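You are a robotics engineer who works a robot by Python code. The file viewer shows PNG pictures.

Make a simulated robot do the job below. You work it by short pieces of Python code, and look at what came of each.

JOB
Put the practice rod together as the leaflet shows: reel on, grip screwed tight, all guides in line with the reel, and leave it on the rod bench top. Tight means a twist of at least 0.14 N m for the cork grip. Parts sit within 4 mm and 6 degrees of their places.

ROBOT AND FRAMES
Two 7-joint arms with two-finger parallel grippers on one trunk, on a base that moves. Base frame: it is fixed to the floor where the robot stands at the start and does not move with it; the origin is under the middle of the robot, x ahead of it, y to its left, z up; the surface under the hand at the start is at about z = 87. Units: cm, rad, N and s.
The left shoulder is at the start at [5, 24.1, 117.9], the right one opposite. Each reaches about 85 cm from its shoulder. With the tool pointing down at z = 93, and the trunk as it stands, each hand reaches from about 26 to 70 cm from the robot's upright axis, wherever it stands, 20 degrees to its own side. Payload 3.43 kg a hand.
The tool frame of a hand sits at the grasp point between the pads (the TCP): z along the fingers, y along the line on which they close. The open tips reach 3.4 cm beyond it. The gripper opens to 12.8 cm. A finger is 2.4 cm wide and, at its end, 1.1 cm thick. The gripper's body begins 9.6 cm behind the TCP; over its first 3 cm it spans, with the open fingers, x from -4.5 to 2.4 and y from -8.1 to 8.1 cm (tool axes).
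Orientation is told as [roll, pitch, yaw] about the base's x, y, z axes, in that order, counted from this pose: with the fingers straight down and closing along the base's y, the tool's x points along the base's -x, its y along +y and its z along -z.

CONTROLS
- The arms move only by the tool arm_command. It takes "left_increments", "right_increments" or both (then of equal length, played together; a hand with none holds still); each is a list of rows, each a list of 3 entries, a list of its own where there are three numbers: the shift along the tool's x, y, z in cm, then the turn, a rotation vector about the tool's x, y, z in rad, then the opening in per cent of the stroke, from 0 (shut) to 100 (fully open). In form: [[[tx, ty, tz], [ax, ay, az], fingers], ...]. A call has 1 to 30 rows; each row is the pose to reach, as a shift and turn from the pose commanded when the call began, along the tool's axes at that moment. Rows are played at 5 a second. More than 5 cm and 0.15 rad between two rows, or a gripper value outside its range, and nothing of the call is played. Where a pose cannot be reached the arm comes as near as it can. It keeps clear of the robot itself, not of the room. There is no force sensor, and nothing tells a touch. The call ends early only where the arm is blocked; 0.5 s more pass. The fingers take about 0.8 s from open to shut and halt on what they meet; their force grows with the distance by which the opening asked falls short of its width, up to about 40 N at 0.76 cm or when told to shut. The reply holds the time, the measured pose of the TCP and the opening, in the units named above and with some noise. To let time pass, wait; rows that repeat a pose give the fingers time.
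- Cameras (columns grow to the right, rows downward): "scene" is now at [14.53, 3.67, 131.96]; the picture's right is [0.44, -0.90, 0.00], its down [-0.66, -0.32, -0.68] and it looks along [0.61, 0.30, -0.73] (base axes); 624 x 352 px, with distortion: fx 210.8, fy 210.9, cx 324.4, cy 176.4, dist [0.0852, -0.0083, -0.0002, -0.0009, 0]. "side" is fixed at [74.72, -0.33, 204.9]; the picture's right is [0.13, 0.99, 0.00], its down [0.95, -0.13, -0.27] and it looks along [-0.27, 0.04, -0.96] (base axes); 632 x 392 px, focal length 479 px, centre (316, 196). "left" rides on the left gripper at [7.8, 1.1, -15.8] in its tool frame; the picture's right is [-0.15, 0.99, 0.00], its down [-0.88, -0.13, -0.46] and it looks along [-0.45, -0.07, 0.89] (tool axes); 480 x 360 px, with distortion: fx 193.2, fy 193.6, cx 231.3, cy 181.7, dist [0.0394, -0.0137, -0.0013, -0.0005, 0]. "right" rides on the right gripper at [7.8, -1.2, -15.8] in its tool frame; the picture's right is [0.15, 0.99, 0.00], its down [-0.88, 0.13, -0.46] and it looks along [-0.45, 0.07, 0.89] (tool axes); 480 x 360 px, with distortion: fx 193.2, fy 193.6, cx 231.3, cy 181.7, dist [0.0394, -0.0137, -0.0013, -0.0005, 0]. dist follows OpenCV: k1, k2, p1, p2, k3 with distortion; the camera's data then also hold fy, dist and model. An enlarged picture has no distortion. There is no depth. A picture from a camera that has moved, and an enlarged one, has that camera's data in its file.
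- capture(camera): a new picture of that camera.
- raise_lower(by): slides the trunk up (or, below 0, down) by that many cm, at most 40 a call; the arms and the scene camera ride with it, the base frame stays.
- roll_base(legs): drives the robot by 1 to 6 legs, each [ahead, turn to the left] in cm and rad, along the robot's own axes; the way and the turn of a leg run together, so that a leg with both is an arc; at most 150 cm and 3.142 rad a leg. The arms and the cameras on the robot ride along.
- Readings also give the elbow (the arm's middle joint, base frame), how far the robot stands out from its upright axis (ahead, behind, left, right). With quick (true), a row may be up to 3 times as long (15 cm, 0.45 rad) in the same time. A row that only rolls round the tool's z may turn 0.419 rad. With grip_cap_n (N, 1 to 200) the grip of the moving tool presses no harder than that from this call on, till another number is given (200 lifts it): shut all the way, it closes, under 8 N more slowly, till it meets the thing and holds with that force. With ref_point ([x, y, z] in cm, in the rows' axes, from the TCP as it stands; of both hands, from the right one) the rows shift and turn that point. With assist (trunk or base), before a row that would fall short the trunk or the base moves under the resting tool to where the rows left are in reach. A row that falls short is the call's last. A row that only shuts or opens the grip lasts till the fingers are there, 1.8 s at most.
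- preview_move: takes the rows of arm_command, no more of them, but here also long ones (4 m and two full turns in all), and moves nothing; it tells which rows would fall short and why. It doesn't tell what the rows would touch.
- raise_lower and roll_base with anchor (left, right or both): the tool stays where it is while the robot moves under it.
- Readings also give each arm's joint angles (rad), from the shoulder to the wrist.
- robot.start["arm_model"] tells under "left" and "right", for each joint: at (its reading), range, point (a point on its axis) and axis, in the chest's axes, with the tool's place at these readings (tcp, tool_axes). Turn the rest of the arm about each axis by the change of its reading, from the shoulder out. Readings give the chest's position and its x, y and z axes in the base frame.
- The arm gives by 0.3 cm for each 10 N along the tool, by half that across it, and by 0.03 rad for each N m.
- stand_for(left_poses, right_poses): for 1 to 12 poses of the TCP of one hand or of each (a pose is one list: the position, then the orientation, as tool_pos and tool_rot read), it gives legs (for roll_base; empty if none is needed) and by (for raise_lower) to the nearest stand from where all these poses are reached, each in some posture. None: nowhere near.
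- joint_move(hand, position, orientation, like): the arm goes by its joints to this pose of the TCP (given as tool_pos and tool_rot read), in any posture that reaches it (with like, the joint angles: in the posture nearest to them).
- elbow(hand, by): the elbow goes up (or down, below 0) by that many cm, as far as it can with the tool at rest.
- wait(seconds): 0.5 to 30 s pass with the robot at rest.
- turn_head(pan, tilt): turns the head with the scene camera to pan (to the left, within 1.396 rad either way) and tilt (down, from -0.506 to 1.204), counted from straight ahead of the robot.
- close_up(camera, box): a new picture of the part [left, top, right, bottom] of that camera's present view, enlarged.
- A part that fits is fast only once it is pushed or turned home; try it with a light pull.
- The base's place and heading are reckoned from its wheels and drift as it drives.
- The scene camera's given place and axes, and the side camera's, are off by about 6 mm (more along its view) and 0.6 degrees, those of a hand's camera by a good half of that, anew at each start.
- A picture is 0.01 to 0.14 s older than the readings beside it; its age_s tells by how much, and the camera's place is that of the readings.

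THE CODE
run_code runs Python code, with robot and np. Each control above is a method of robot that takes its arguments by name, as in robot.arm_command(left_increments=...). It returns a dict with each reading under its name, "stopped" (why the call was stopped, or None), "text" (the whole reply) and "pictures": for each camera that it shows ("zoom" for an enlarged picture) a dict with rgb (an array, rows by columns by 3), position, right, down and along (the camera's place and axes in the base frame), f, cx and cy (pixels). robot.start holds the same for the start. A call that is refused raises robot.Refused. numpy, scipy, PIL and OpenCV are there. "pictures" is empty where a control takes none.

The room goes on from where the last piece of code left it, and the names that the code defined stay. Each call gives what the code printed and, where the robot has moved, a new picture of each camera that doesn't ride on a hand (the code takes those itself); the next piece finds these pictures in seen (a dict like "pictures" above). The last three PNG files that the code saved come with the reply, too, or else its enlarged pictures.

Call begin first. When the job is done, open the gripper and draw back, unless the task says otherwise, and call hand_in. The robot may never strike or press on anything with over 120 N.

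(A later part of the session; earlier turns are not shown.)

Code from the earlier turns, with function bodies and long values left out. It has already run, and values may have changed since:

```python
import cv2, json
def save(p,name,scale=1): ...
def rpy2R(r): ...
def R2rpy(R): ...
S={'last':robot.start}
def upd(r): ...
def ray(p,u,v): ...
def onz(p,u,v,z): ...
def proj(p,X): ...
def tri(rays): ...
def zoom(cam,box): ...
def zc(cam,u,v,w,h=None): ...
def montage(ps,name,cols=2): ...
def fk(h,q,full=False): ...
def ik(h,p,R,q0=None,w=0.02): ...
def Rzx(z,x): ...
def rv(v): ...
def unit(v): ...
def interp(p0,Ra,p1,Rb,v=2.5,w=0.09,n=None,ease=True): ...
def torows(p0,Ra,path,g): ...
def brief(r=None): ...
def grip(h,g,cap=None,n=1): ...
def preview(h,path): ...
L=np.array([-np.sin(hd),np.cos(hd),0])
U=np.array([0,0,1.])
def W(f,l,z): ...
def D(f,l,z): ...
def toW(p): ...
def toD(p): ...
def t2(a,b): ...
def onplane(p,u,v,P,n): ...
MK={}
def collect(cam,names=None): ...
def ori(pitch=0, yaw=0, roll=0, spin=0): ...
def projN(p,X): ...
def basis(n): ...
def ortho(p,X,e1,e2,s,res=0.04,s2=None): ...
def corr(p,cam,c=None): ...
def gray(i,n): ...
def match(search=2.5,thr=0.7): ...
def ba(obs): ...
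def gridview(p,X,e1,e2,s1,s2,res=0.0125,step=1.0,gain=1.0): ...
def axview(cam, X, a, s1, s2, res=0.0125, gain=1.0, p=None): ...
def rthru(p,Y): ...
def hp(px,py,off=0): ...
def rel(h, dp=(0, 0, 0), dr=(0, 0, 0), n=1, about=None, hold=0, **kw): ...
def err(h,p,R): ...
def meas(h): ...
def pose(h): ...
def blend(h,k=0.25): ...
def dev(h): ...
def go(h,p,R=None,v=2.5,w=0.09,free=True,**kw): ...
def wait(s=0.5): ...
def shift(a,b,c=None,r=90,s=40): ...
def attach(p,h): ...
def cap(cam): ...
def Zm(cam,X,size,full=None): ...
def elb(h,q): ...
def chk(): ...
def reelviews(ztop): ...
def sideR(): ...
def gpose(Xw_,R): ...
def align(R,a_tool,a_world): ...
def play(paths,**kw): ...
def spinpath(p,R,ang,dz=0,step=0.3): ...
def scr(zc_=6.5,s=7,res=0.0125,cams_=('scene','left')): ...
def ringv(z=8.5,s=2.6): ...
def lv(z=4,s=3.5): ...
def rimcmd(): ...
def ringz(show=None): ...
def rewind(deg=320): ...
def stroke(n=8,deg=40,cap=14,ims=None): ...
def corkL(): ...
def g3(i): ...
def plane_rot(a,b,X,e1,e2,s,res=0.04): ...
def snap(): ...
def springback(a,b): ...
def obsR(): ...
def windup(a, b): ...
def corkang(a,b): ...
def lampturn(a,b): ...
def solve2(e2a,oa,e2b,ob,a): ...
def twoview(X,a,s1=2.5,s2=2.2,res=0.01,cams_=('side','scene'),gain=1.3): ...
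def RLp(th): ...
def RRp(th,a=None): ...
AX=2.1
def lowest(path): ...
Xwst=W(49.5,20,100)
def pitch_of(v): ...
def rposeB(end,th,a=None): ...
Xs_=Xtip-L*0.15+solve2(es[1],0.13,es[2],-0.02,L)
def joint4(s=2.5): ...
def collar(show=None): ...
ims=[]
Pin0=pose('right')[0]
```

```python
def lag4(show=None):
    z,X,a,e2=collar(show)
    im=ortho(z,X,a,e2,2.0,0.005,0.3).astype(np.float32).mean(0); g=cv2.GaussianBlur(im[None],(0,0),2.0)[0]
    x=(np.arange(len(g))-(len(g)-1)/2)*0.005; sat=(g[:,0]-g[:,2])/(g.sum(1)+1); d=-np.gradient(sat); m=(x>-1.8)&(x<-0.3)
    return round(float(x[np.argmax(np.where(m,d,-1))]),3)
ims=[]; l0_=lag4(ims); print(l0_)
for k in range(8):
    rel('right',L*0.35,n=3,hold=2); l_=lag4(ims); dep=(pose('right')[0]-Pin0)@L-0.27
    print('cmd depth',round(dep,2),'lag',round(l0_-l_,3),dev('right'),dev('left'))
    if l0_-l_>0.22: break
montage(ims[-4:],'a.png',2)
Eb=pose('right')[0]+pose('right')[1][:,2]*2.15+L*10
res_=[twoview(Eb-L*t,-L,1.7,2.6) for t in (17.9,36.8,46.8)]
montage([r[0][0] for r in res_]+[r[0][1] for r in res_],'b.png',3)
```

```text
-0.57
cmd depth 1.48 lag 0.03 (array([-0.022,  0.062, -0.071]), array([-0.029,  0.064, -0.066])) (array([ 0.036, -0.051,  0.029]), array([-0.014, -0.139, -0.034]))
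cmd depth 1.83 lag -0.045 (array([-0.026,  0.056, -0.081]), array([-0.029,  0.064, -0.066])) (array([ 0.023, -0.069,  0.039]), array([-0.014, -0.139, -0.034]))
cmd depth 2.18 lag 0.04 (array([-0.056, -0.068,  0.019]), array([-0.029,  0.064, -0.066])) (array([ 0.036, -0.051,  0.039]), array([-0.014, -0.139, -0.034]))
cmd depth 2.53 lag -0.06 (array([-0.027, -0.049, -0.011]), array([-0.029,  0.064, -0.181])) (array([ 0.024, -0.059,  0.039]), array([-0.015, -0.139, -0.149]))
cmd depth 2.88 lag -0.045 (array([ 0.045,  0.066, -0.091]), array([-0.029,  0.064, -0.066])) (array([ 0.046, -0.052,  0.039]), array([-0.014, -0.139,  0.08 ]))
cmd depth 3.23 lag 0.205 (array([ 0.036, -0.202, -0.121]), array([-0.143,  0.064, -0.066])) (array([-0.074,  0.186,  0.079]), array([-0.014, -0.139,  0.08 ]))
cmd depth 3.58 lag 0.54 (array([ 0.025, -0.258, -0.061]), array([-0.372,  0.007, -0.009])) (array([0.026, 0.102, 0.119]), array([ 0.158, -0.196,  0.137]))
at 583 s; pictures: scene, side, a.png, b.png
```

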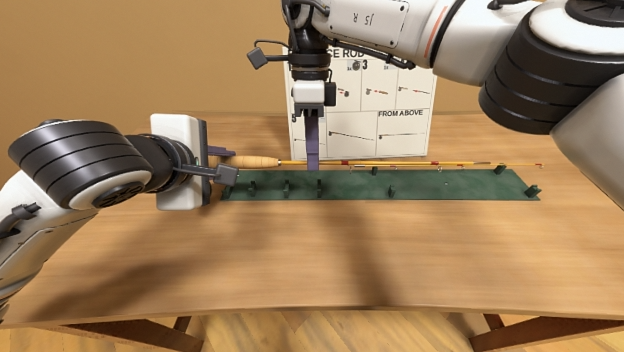

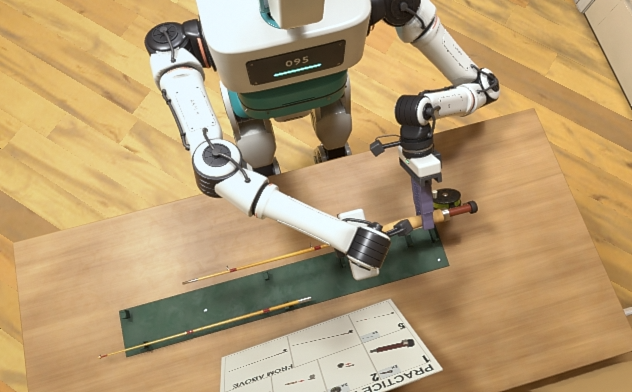

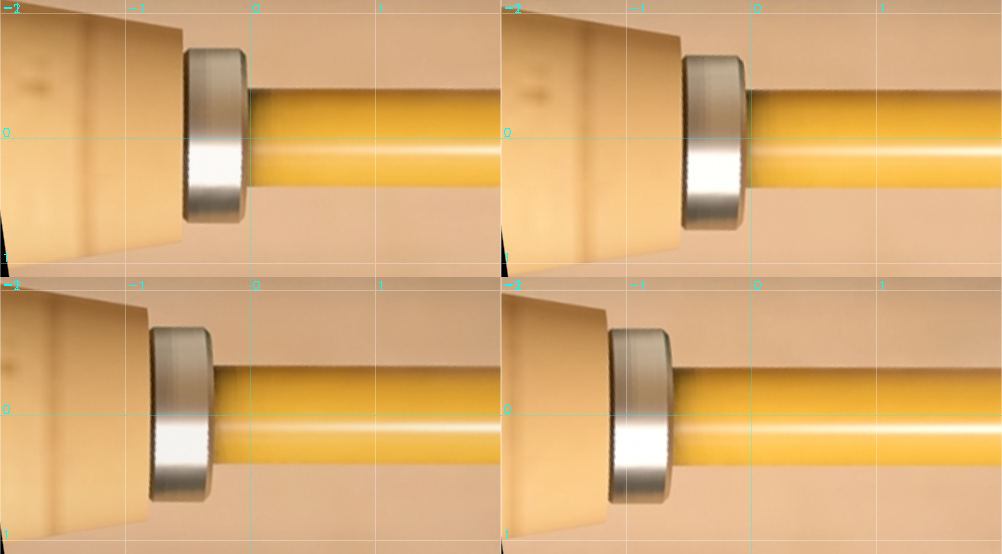

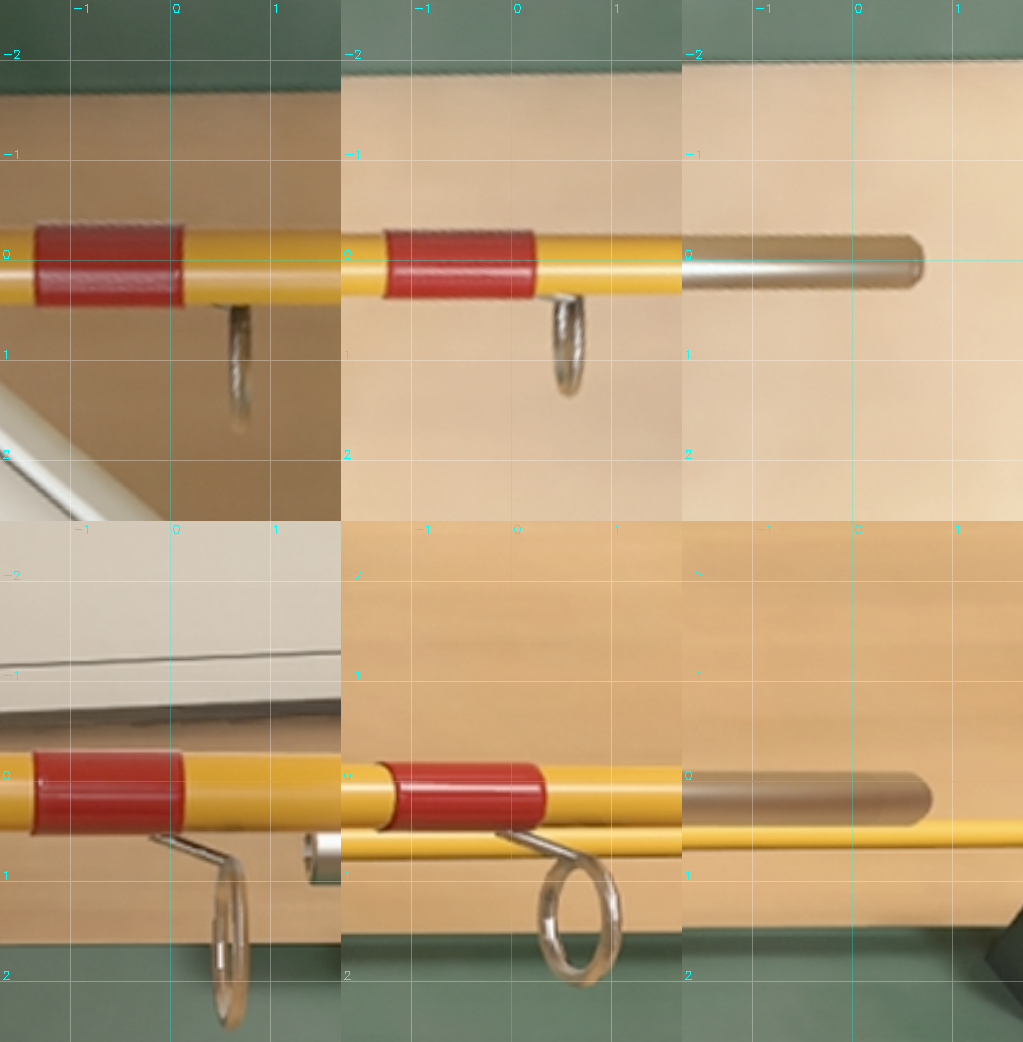

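```python
rel('right',-L*0.5,n=3,hold=2); print(l0_-lag4())
P_=np.array([MK[n][0] for n in MK if n not in('s1','s2','hub')]); c_=P_.mean(0); nL=np.linalg.svd(P_-c_)[2][2]; nL*=np.sign(nL[2])
e1=unit(np.cross(U,nL)); e1*=np.sign(e1@-L); e2=np.cross(e1,nL)
X7=MK['r7'][0]
ims=[]
for t in (2,6.5,11.5):
    X=X7+e1*t-e2*0.3; ims.append(gridview(Zm('scene',X,8),X,e1,e2,3.2,1.1,0.005,step=0.5))
montage(ims,'a.png',1)
```

```text
0.040000000000000036
at 585 s; pictures: scene, side, a.png
```

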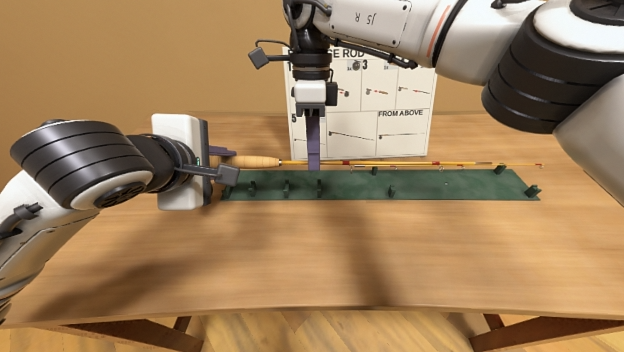

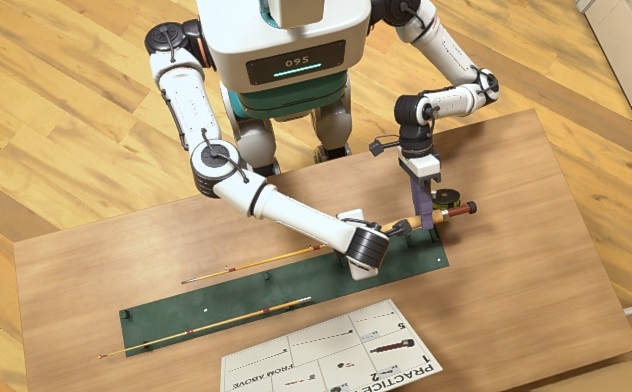

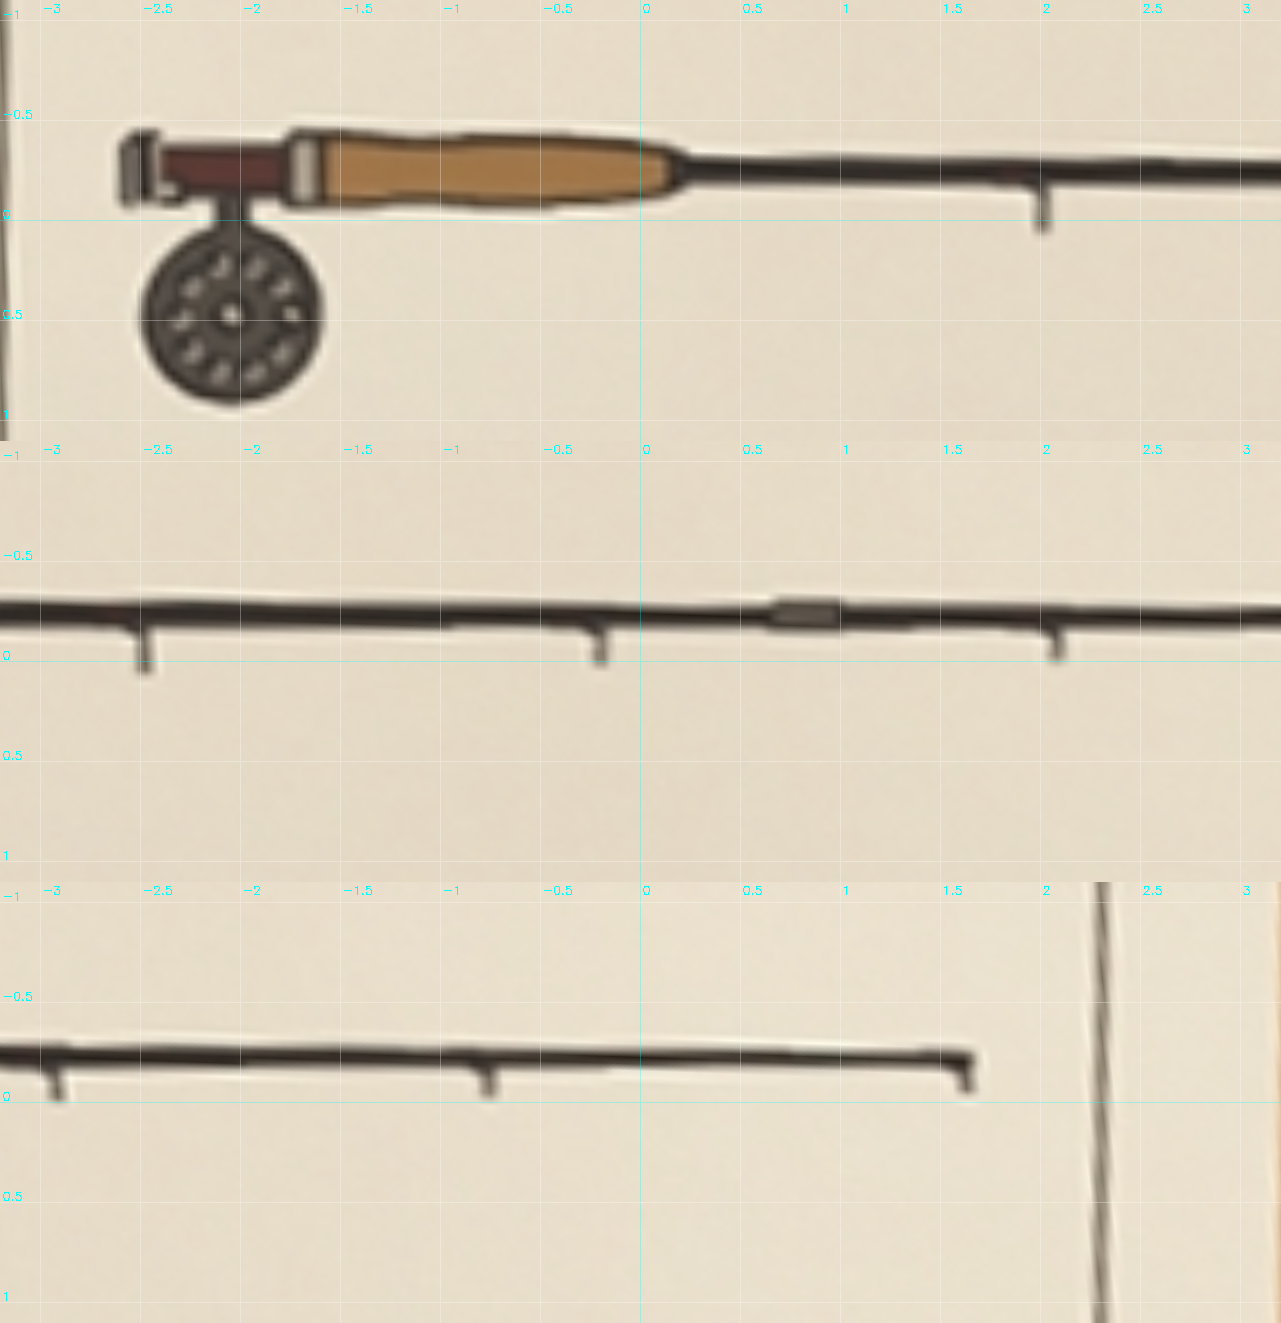

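```python
for d in (-0.15,-0.15,0.26):
    rel('right',L*d,n=2,hold=2); print(d,'lag',round(l0_-lag4(),3),dev('right'),dev('left'))
ims=[]; lag4(ims); montage(ims,'a.png')
```

```text
-0.15 lag -0.105 (array([-0.006,  0.012, -0.031]), array([-0.2  ,  0.179, -0.066])) (array([-0.056, -0.058,  0.109]), array([ 0.1  , -0.025, -0.263]))
-0.15 lag -0.255 (array([-0.114,  0.035, -0.091]), array([ 0.029,  0.122, -0.009])) (array([-0.093, -0.185,  0.079]), array([-0.014, -0.082, -0.206]))
0.26 lag 0.01 (array([-0.195, -0.153, -0.281]), array([-0.086,  0.122, -0.123])) (array([0.065, 0.016, 0.159]), array([-0.014, -0.082, -0.091]))
at 587 s; pictures: scene, side, a.png
```

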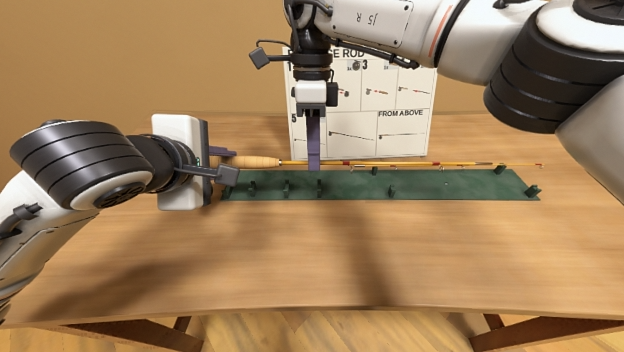

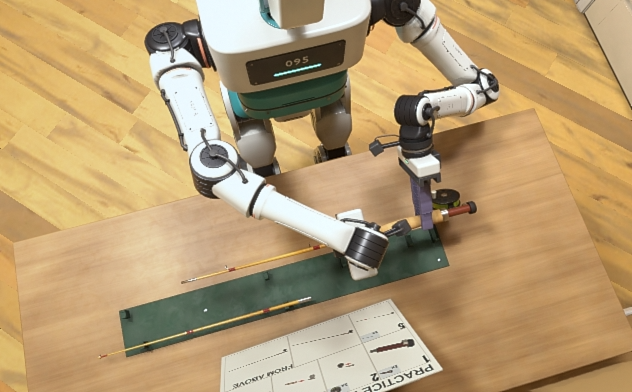

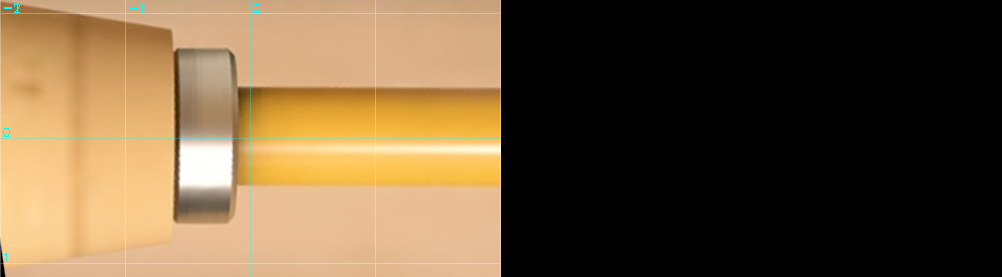

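```python
print(grip('right',24)); wait(0.5)
p,R=pose('right'); go('right',p-R[:,2]*3.5,R,v=1.0)
go('right',W(47,-14,109),RRp(5),v=1.5); go('right',W(44,-46,108),RRp(15),v=2.5); wait(1.0)
Eb=Xs_+L*3.03
res_=[twoview(Eb-L*t,-L,1.7,2.6) for t in (3,18.16,37.1,47.1)]
montage([r[0][0] for r in res_]+[r[0][1] for r in res_],'b.png',4); print([toD(e) for e in res_[3][1]])
im,e=axview('side',Xwst+L*7.6,-L,6,9,0.015,1.6); save({'rgb':im[450:]},'c.png')
```

```text
3.04
[array([-0.987,  0.   ,  0.161]), array([-0.681,  0.   , -0.732])]
at 597 s; pictures: scene, side, b.png, c.png
```

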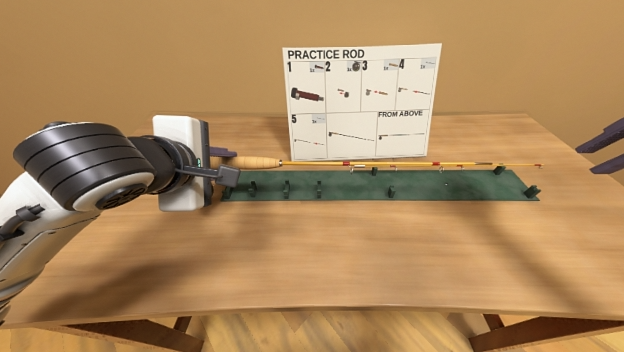

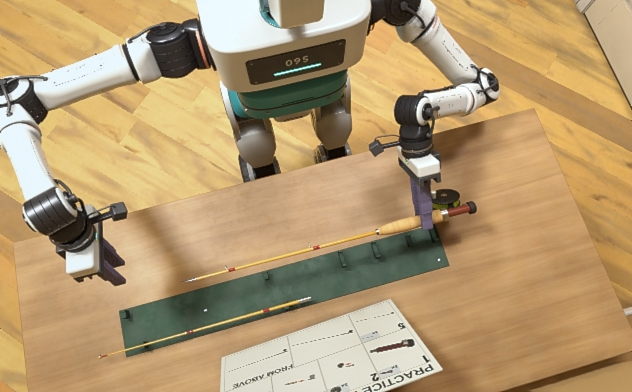

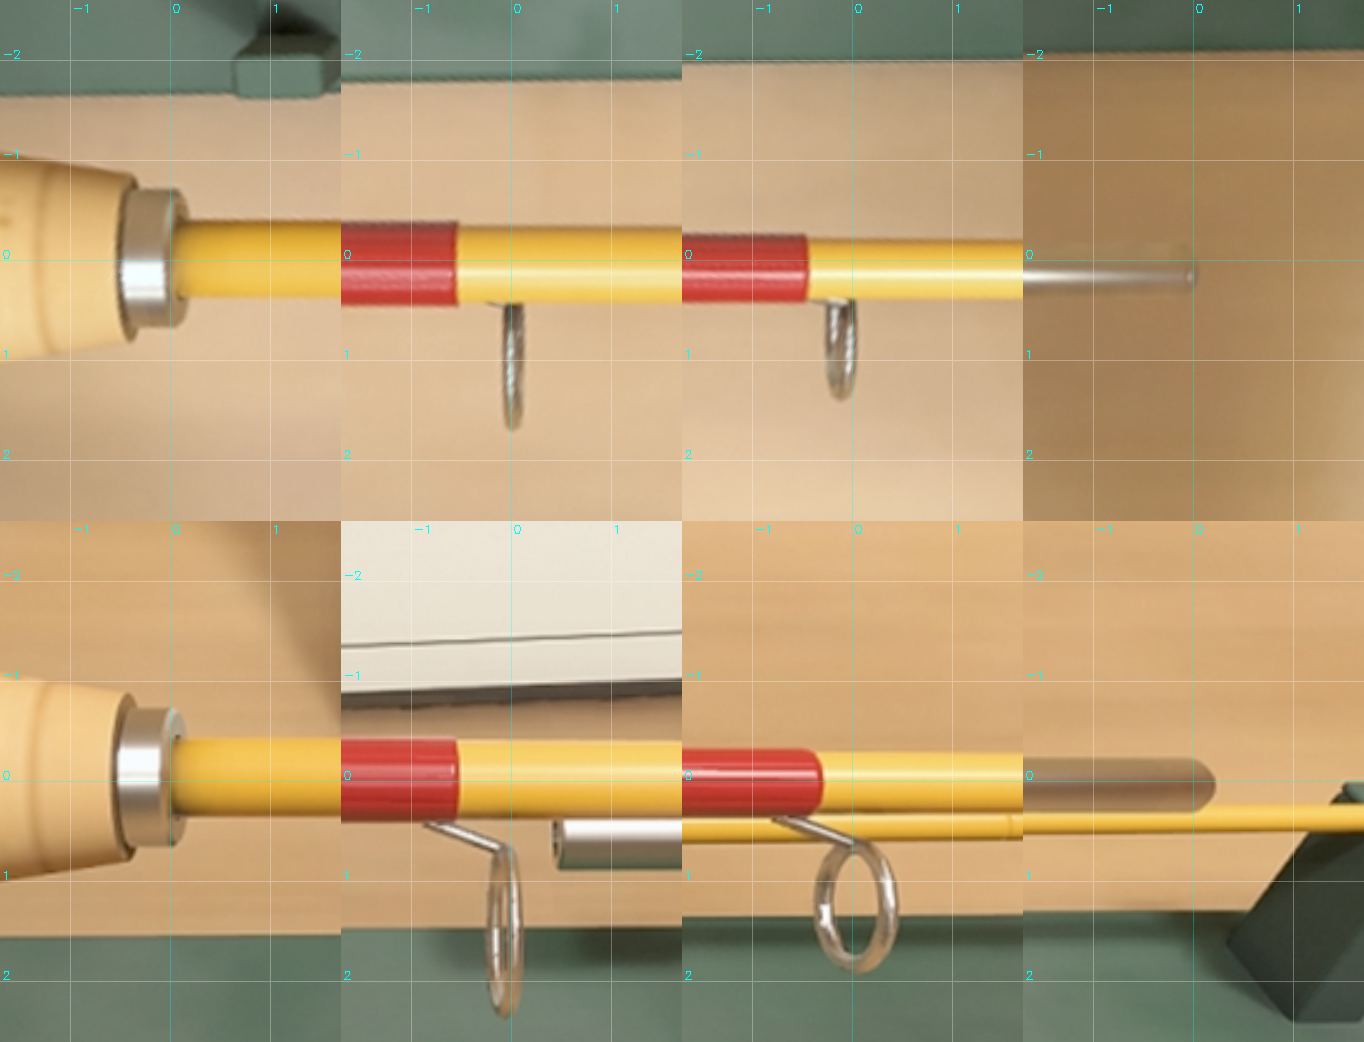

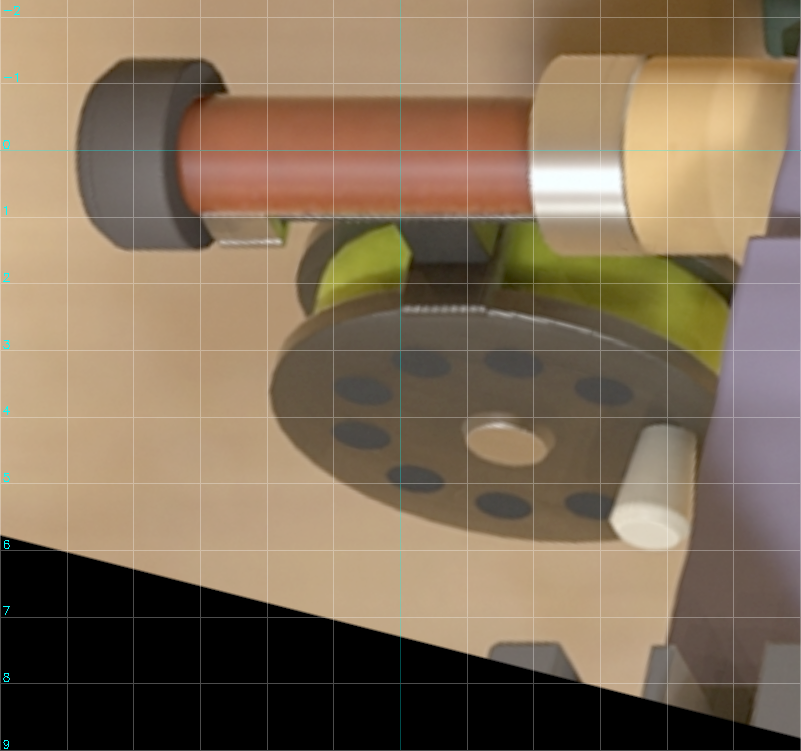

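```python
thL=30.3; Rl=RLp(thL); Xwst=W(42,45,100); Pl=Xwst-Rl[:,2]*AX
txt=preview('left',interp(*pose('left'),Pl,Rl,v=3)); print(txt); assert 'every row' in txt
go('left',Pl,Rl,v=1.2,w=0.05); print(S['last']['left_grip_width'],toW(S['last']['left_elbow']))
at=unit(D(0.009,-1,-0.0015)); Xt0=W(58.9,-8.85,90.375); Xgt=Xt0+at*8.35
Rt=RRp(30,at); Ptp=Xgt-Rt[:,2]*2.15
grip('right',20)
path=interp(*pose('right'),Ptp-Rt[:,2]*5+U*3,Rt,v=3,w=0.14); txt=preview('right',path+[(Ptp,Rt)]); print(txt); assert 'every row' in txt
go('right',Ptp-Rt[:,2]*5+U*3,Rt,v=2); print(toW(S['last']['right_elbow']))
for d in (5,4,3,2): go('right',Ptp-Rt[:,2]*d,Rt,v=1); print(dev('right'))
brief()
ims,es=twoview(Xgt-at*2,at,8,2.5,0.0125,('right','side','scene')); montage(ims,'a.png',1); print([toD(e) for e in es])
```

```text
every row is in reach
2.5 [  5.928  52.528 104.86 ]
every row is in reach
[ 28.886 -43.131 123.79 ]
(array([ 0.045, -0.019,  0.049]), array([-0.107, -0.019, -0.095]))
(array([0.03 , 0.011, 0.024]), array([ 0.193,  0.027, -0.095]))
(array([-0.057, -0.1  , -0.062]), array([ 0.193,  0.027, -0.095]))
(array([ 0.009,  0.019, -0.005]), array([-0.151,  0.067,  0.12 ]))
L [41.66, 50.96, 101.91] [-0.531, -0.001, 1.706] w 2.5 q [-0.098, 1.108, 0.576, 2.171, 1.203, -1.695, 1.885]
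R [65.85, -8.57, 93.95] [0.522, -0.002, -1.426] w 2.52 q [1.735, 0.688, -1.895, 1.808, -2.005, 1.119, -0.316]
[array([-0.832, -0.007, -0.555]), array([-0.998, -0.009,  0.066]), array([-0.691, -0.005, -0.723])]
at 611 s; pictures: scene, side, a.png
```

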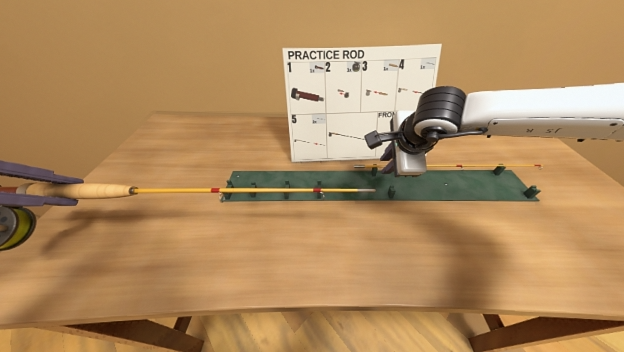

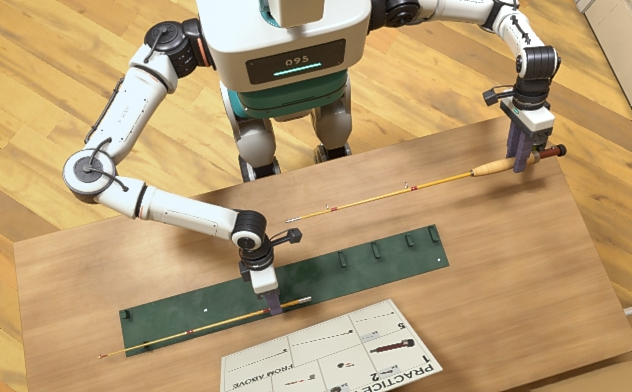

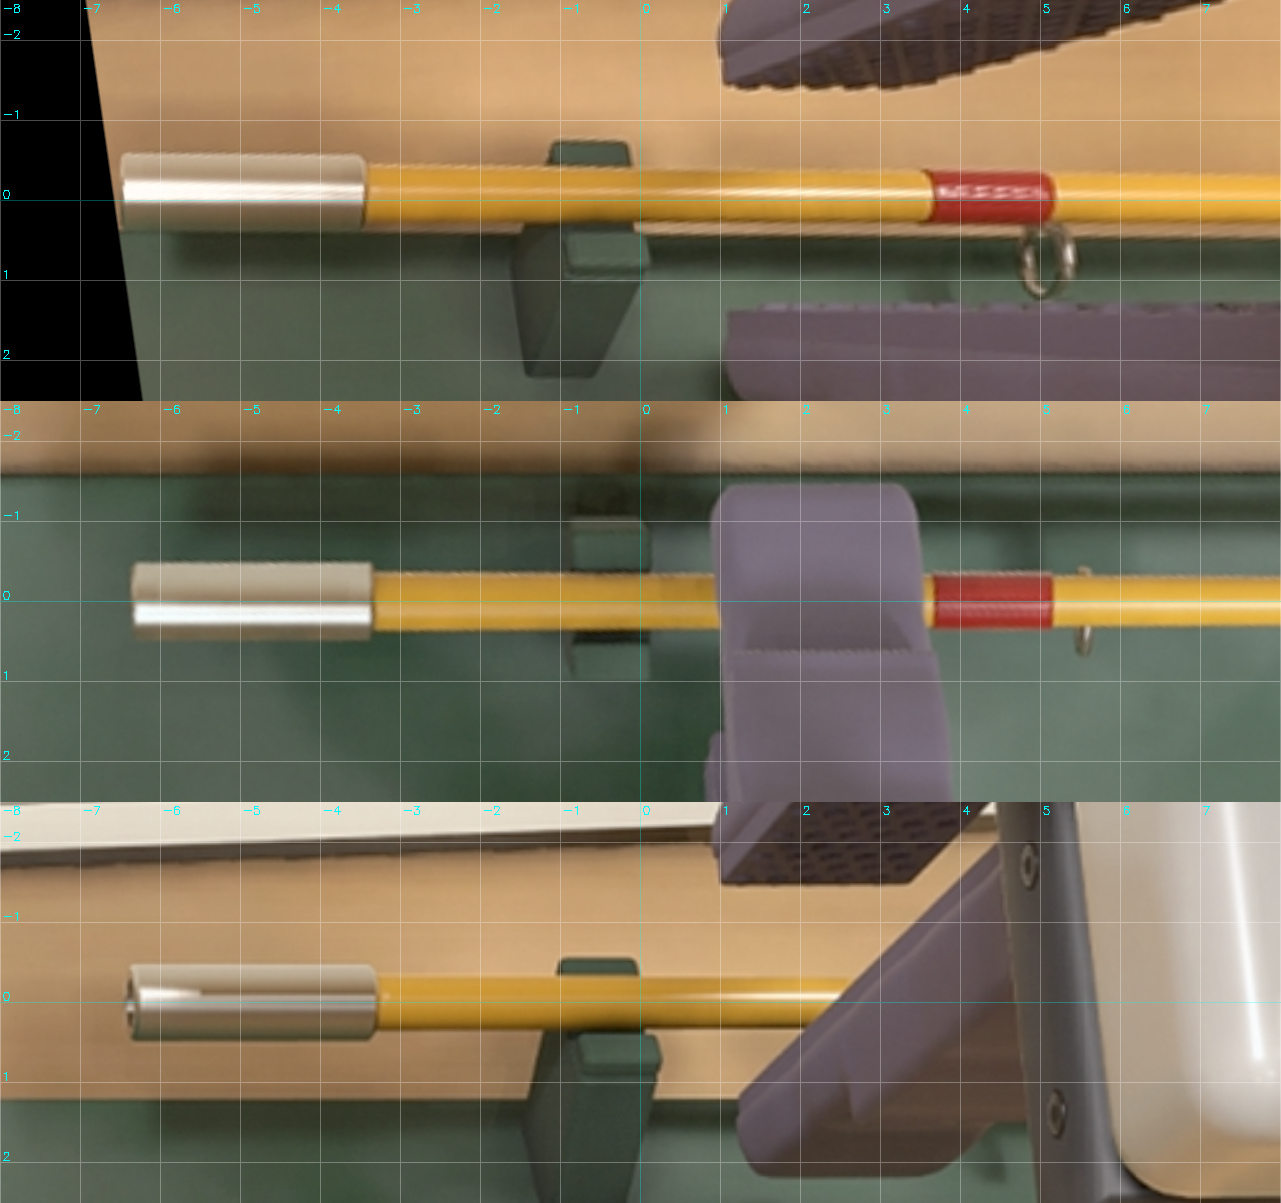

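```python
Ptp=Ptp-at*0.15; TG=8.2
go('right',Ptp,Rt,v=0.6,free=False); print(dev('right'))
print(grip('right',0,cap=5),grip('right',0,cap=200)); wait(0.5); print(dev('right'))
rel('right',U*1.2,n=4,hold=1); print(S['last']['right_grip_width'])
rel('right',U*2.8,n=4,hold=2); print(S['last']['right_grip_width'])
def rposeT(end,th,a=None):
    a=-L if a is None else a; R=RRp(th,a); return end+a*TG-R[:,2]*2.15,R
E0=W(52,-22,98)
sight=pitch_of(E0-cap('side')['position']); print(sight)
go('right',*rposeT(E0,sight+41.5),v=1.2,w=0.05); wait(0.7); print(S['last']['right_grip_width'])
ims=[axview('side',E0-L*t,-L,1.0,1.1,0.006,1.3)[0] for t in (0,11.9,29.8,49.4)]
ims+=[axview('scene',E0-L*t,-L,1.0,1.1,0.006,1.3)[0] for t in (0,11.9,29.8,49.4)]
montage(ims,'a.png',4)
```

```text
(array([-0.083, -0.016, -0.075]), array([-0.202,  0.146,  0.16 ]))
0.6 0.48
(array([-0.021,  0.148,  0.135]), array([-0.087,  0.09 ,  0.16 ]))
0.48
0.48
-7.735705199093297
0.48
at 624 s; pictures: scene, side, a.png
```

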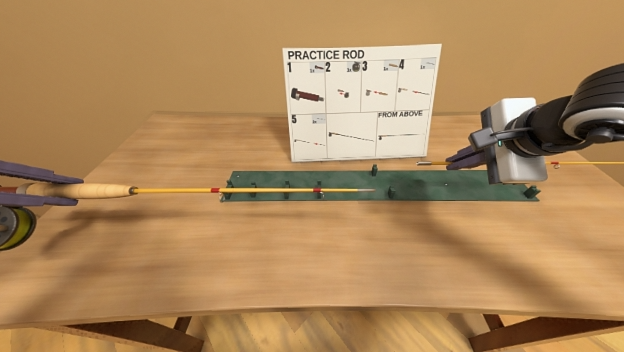

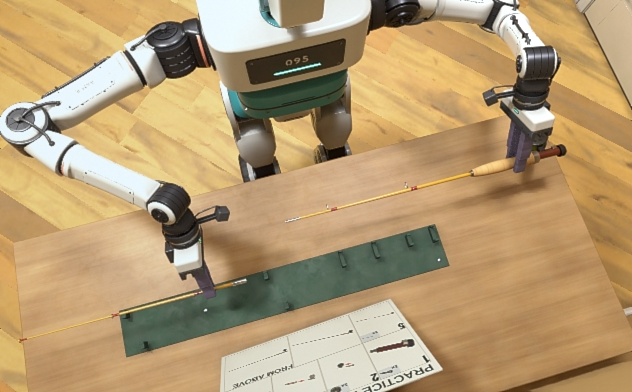

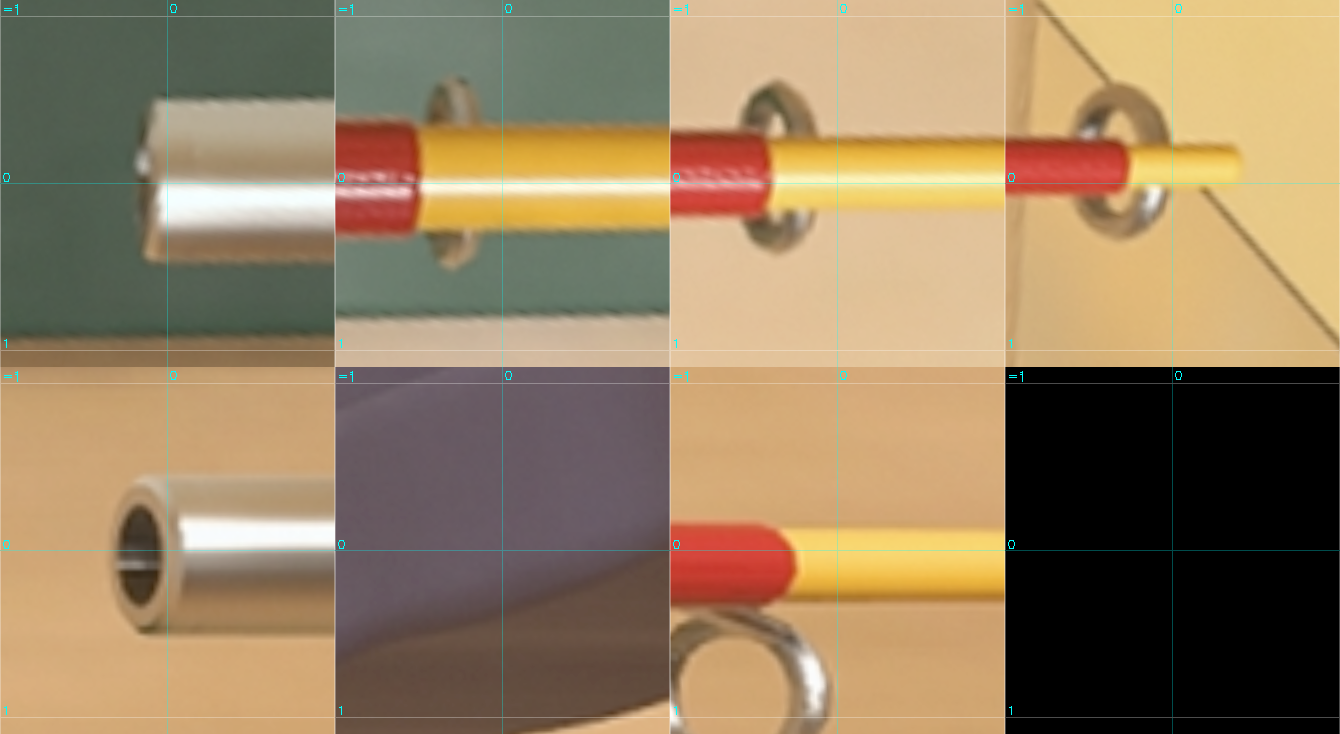

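```python
thR=-20.4
go('right',*rposeT(W(42,-29,100),thR),v=1.2,w=0.05); print(S['last']['right_grip_width'])
Xwst=W(42,33,100); Pl=Xwst-Rl[:,2]*AX
go('left',Pl,Rl,v=1.0,w=0.05); wait(1.5); brief()
Xsp=Xwst-L*55.3+D(-0.15,0,0.05)
res_=[twoview(Xsp+L*t,-L,1.7,2.6) for t in (44.1,28.94,10,0)]
montage([r[0][0] for r in res_]+[r[0][1] for r in res_],'b.png',4); print([toD(e) for e in res_[3][1]])
im,e=axview('side',Xwst+L*7.6,-L,6,9,0.015,1.6); save({'rgb':im[450:]},'c.png'); print(toD(e))
```

```text
0.48
L [43.39, 39.1, 101.88] [-0.532, 0.001, 1.7] w 2.5 q [0.421, 1.258, -0.131, 2.396, 1.182, -1.637, 2.384]
R [54.45, -30.23, 102.01] [-0.355, 0.004, -1.437] w 0.48 q [1.925, 0.969, -1.904, 1.454, -1.21, 1.874, -1.1]
[array([-0.973, -0.   ,  0.229]), array([-0.771,  0.   , -0.637])]
[-0.974  0.     0.228]
at 633 s; pictures: scene, side, b.png, c.png
```

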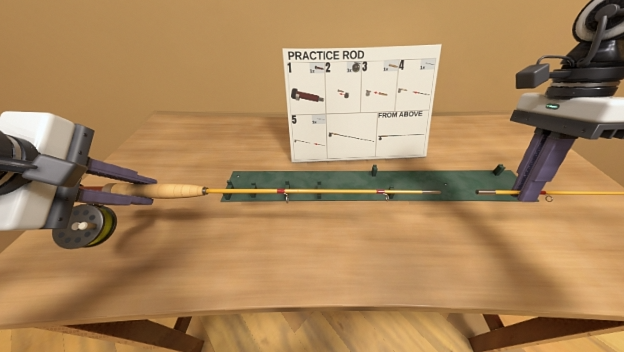

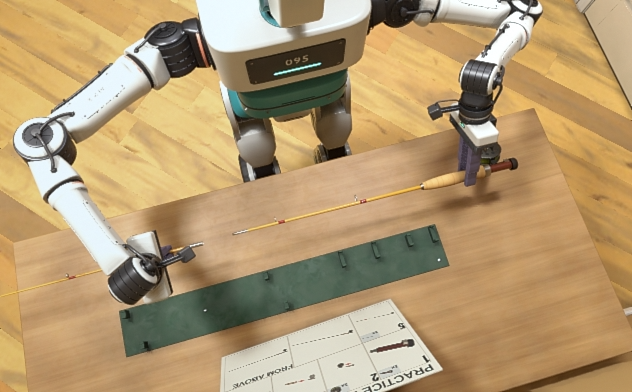

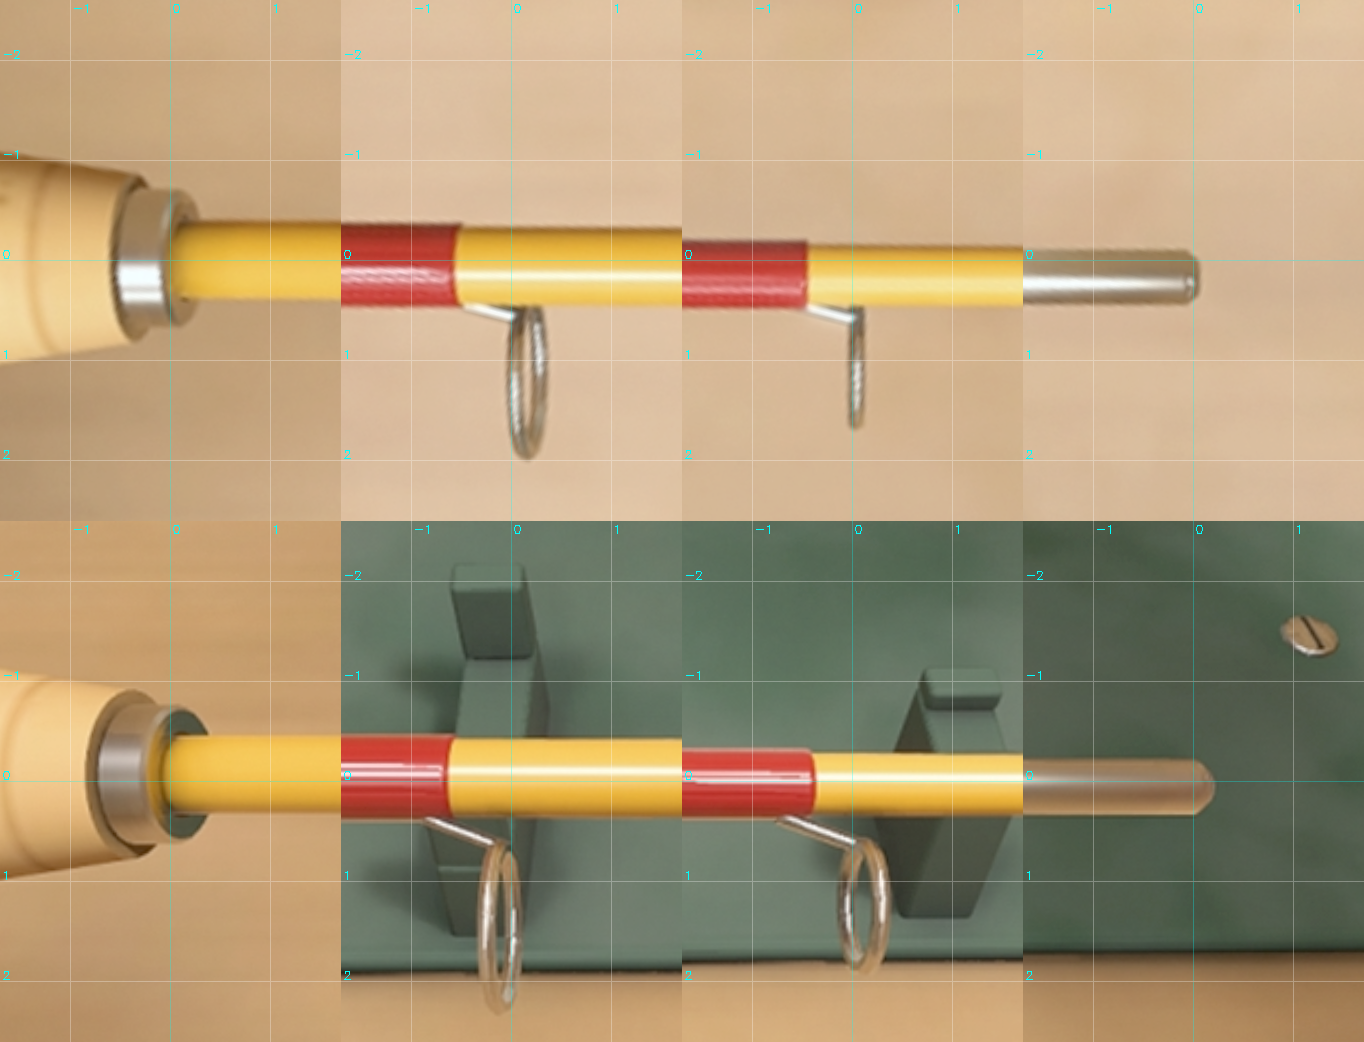

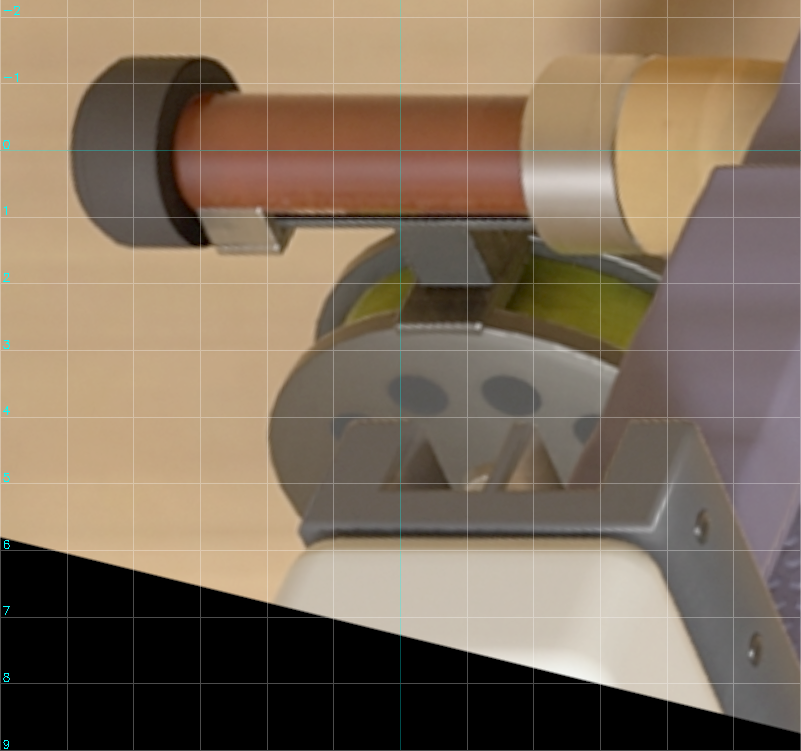

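```python
es=res_[3][1]; Xsp=Xsp+solve2(es[0],0.165,es[1],0.06,L)-L*0.07; print(toW(Xsp))
a5=unit(-L+solve2(es[0],0.004,es[1],0.003,L))
go('right',*rposeT(Xsp+a5*3,thR,a5),v=1.0); go('right',*rposeT(Xsp+a5*0.9,thR,a5),v=0.7); wait(1.0)
def joint5(s=2.5):
    ims,es=twoview(Xsp,a5,s,0.9,0.005,('right','side','scene')); return ims,es
ims,es=joint5(); montage(ims,'a.png',1); print([toD(e) for e in es],dev('right'))
```

```text
[ 41.701 -22.37  100.136]
[array([-0.96 ,  0.004,  0.279]), array([-0.973,  0.004,  0.23 ]), array([-0.771,  0.003, -0.637])] (array([ 0.003, -0.099,  0.148]), array([ 0.066, -0.045,  0.209]))
at 637 s; pictures: scene, side, a.png
```

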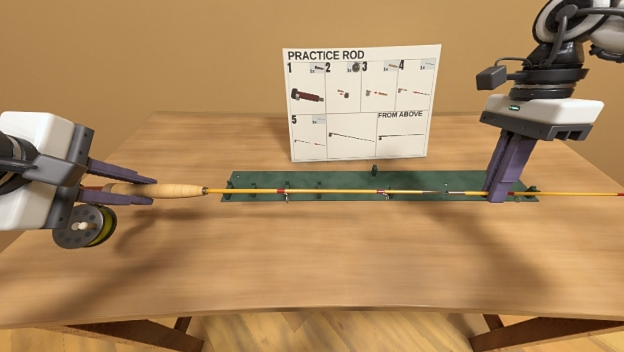

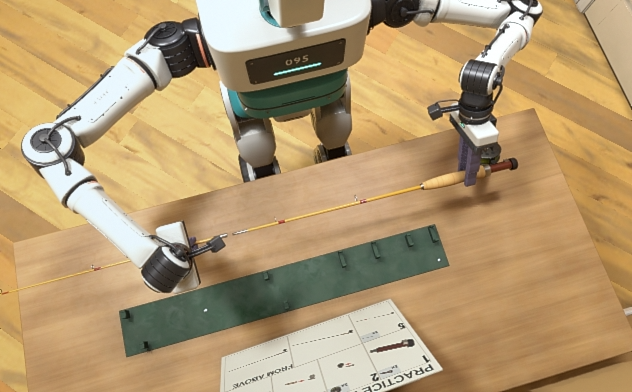

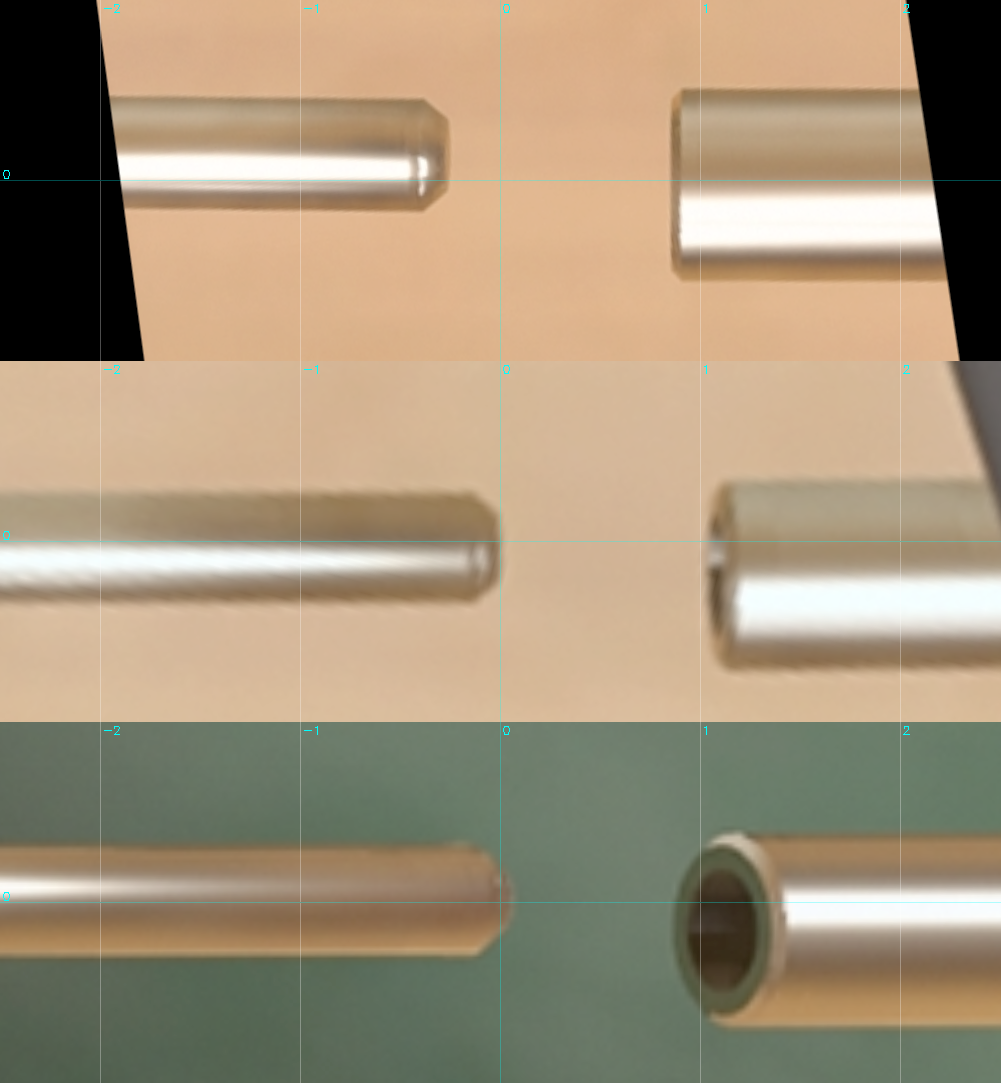

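```python
rel('right',D(0.159,0,0.036)-a5*0.8,n=4,hold=3)
ims,es=joint5(); montage(ims,'a.png',1); print(dev('right'))
```

```text
(array([-0.079, -0.072, -0.078]), array([ 0.181, -0.045,  0.209]))
at 638 s; pictures: scene, side, a.png
```

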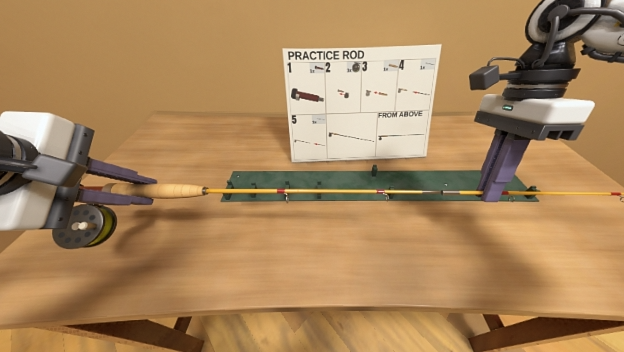

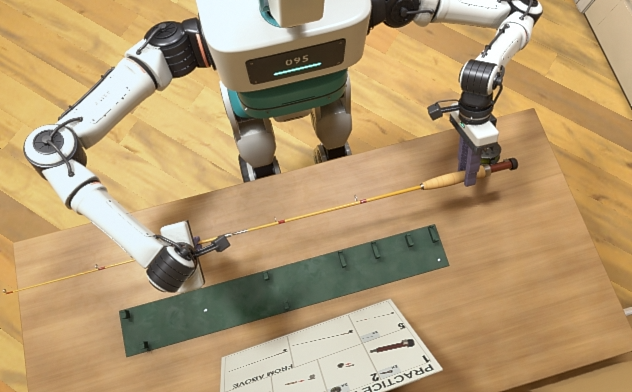

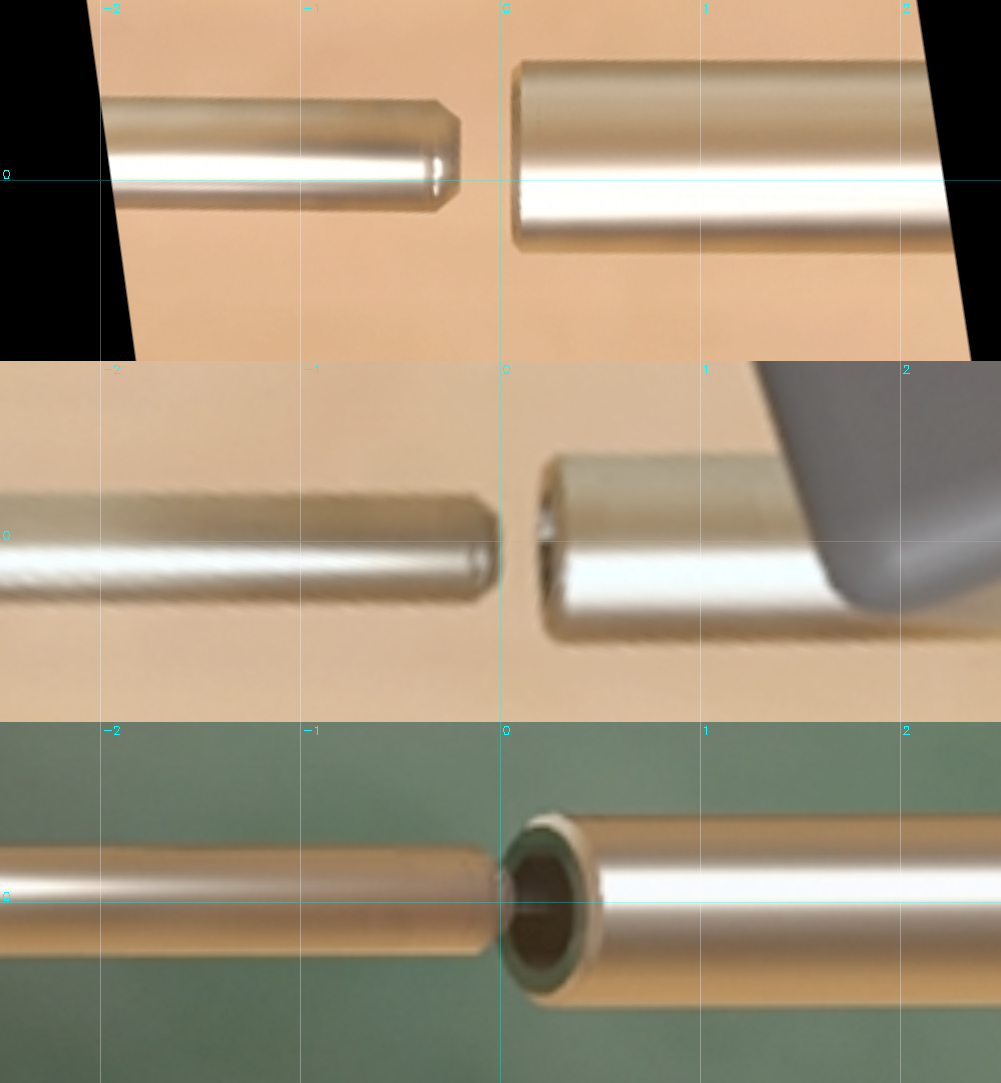

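```python
def j5(cams_=('right',)): return twoview(Xsp-a5*1.6,a5,2.6,0.7,0.005,cams_)[0]
P5=pose('right')[0]; ims=j5()
for d,lat in ((0.5,1),(0.4,0)):
    rel('right',D(0.01,0,0.04)*lat-a5*d,n=4,hold=2); ims+=j5(); print(dev('right'),dev('left'))
ims+=j5(('scene',))
montage(ims,'a.png',1)
```

```text
(array([-0.099,  0.045, -0.088]), array([ 0.066, -0.045,  0.323])) (array([0.034, 0.023, 0.048]), array([-0.057, -0.136, -0.106]))
(array([ 0.125, -0.022, -0.008]), array([ 0.181, -0.045,  0.209])) (array([0.024, 0.024, 0.048]), array([-0.057, -0.136, -0.106]))
at 641 s; pictures: scene, side, a.png
```

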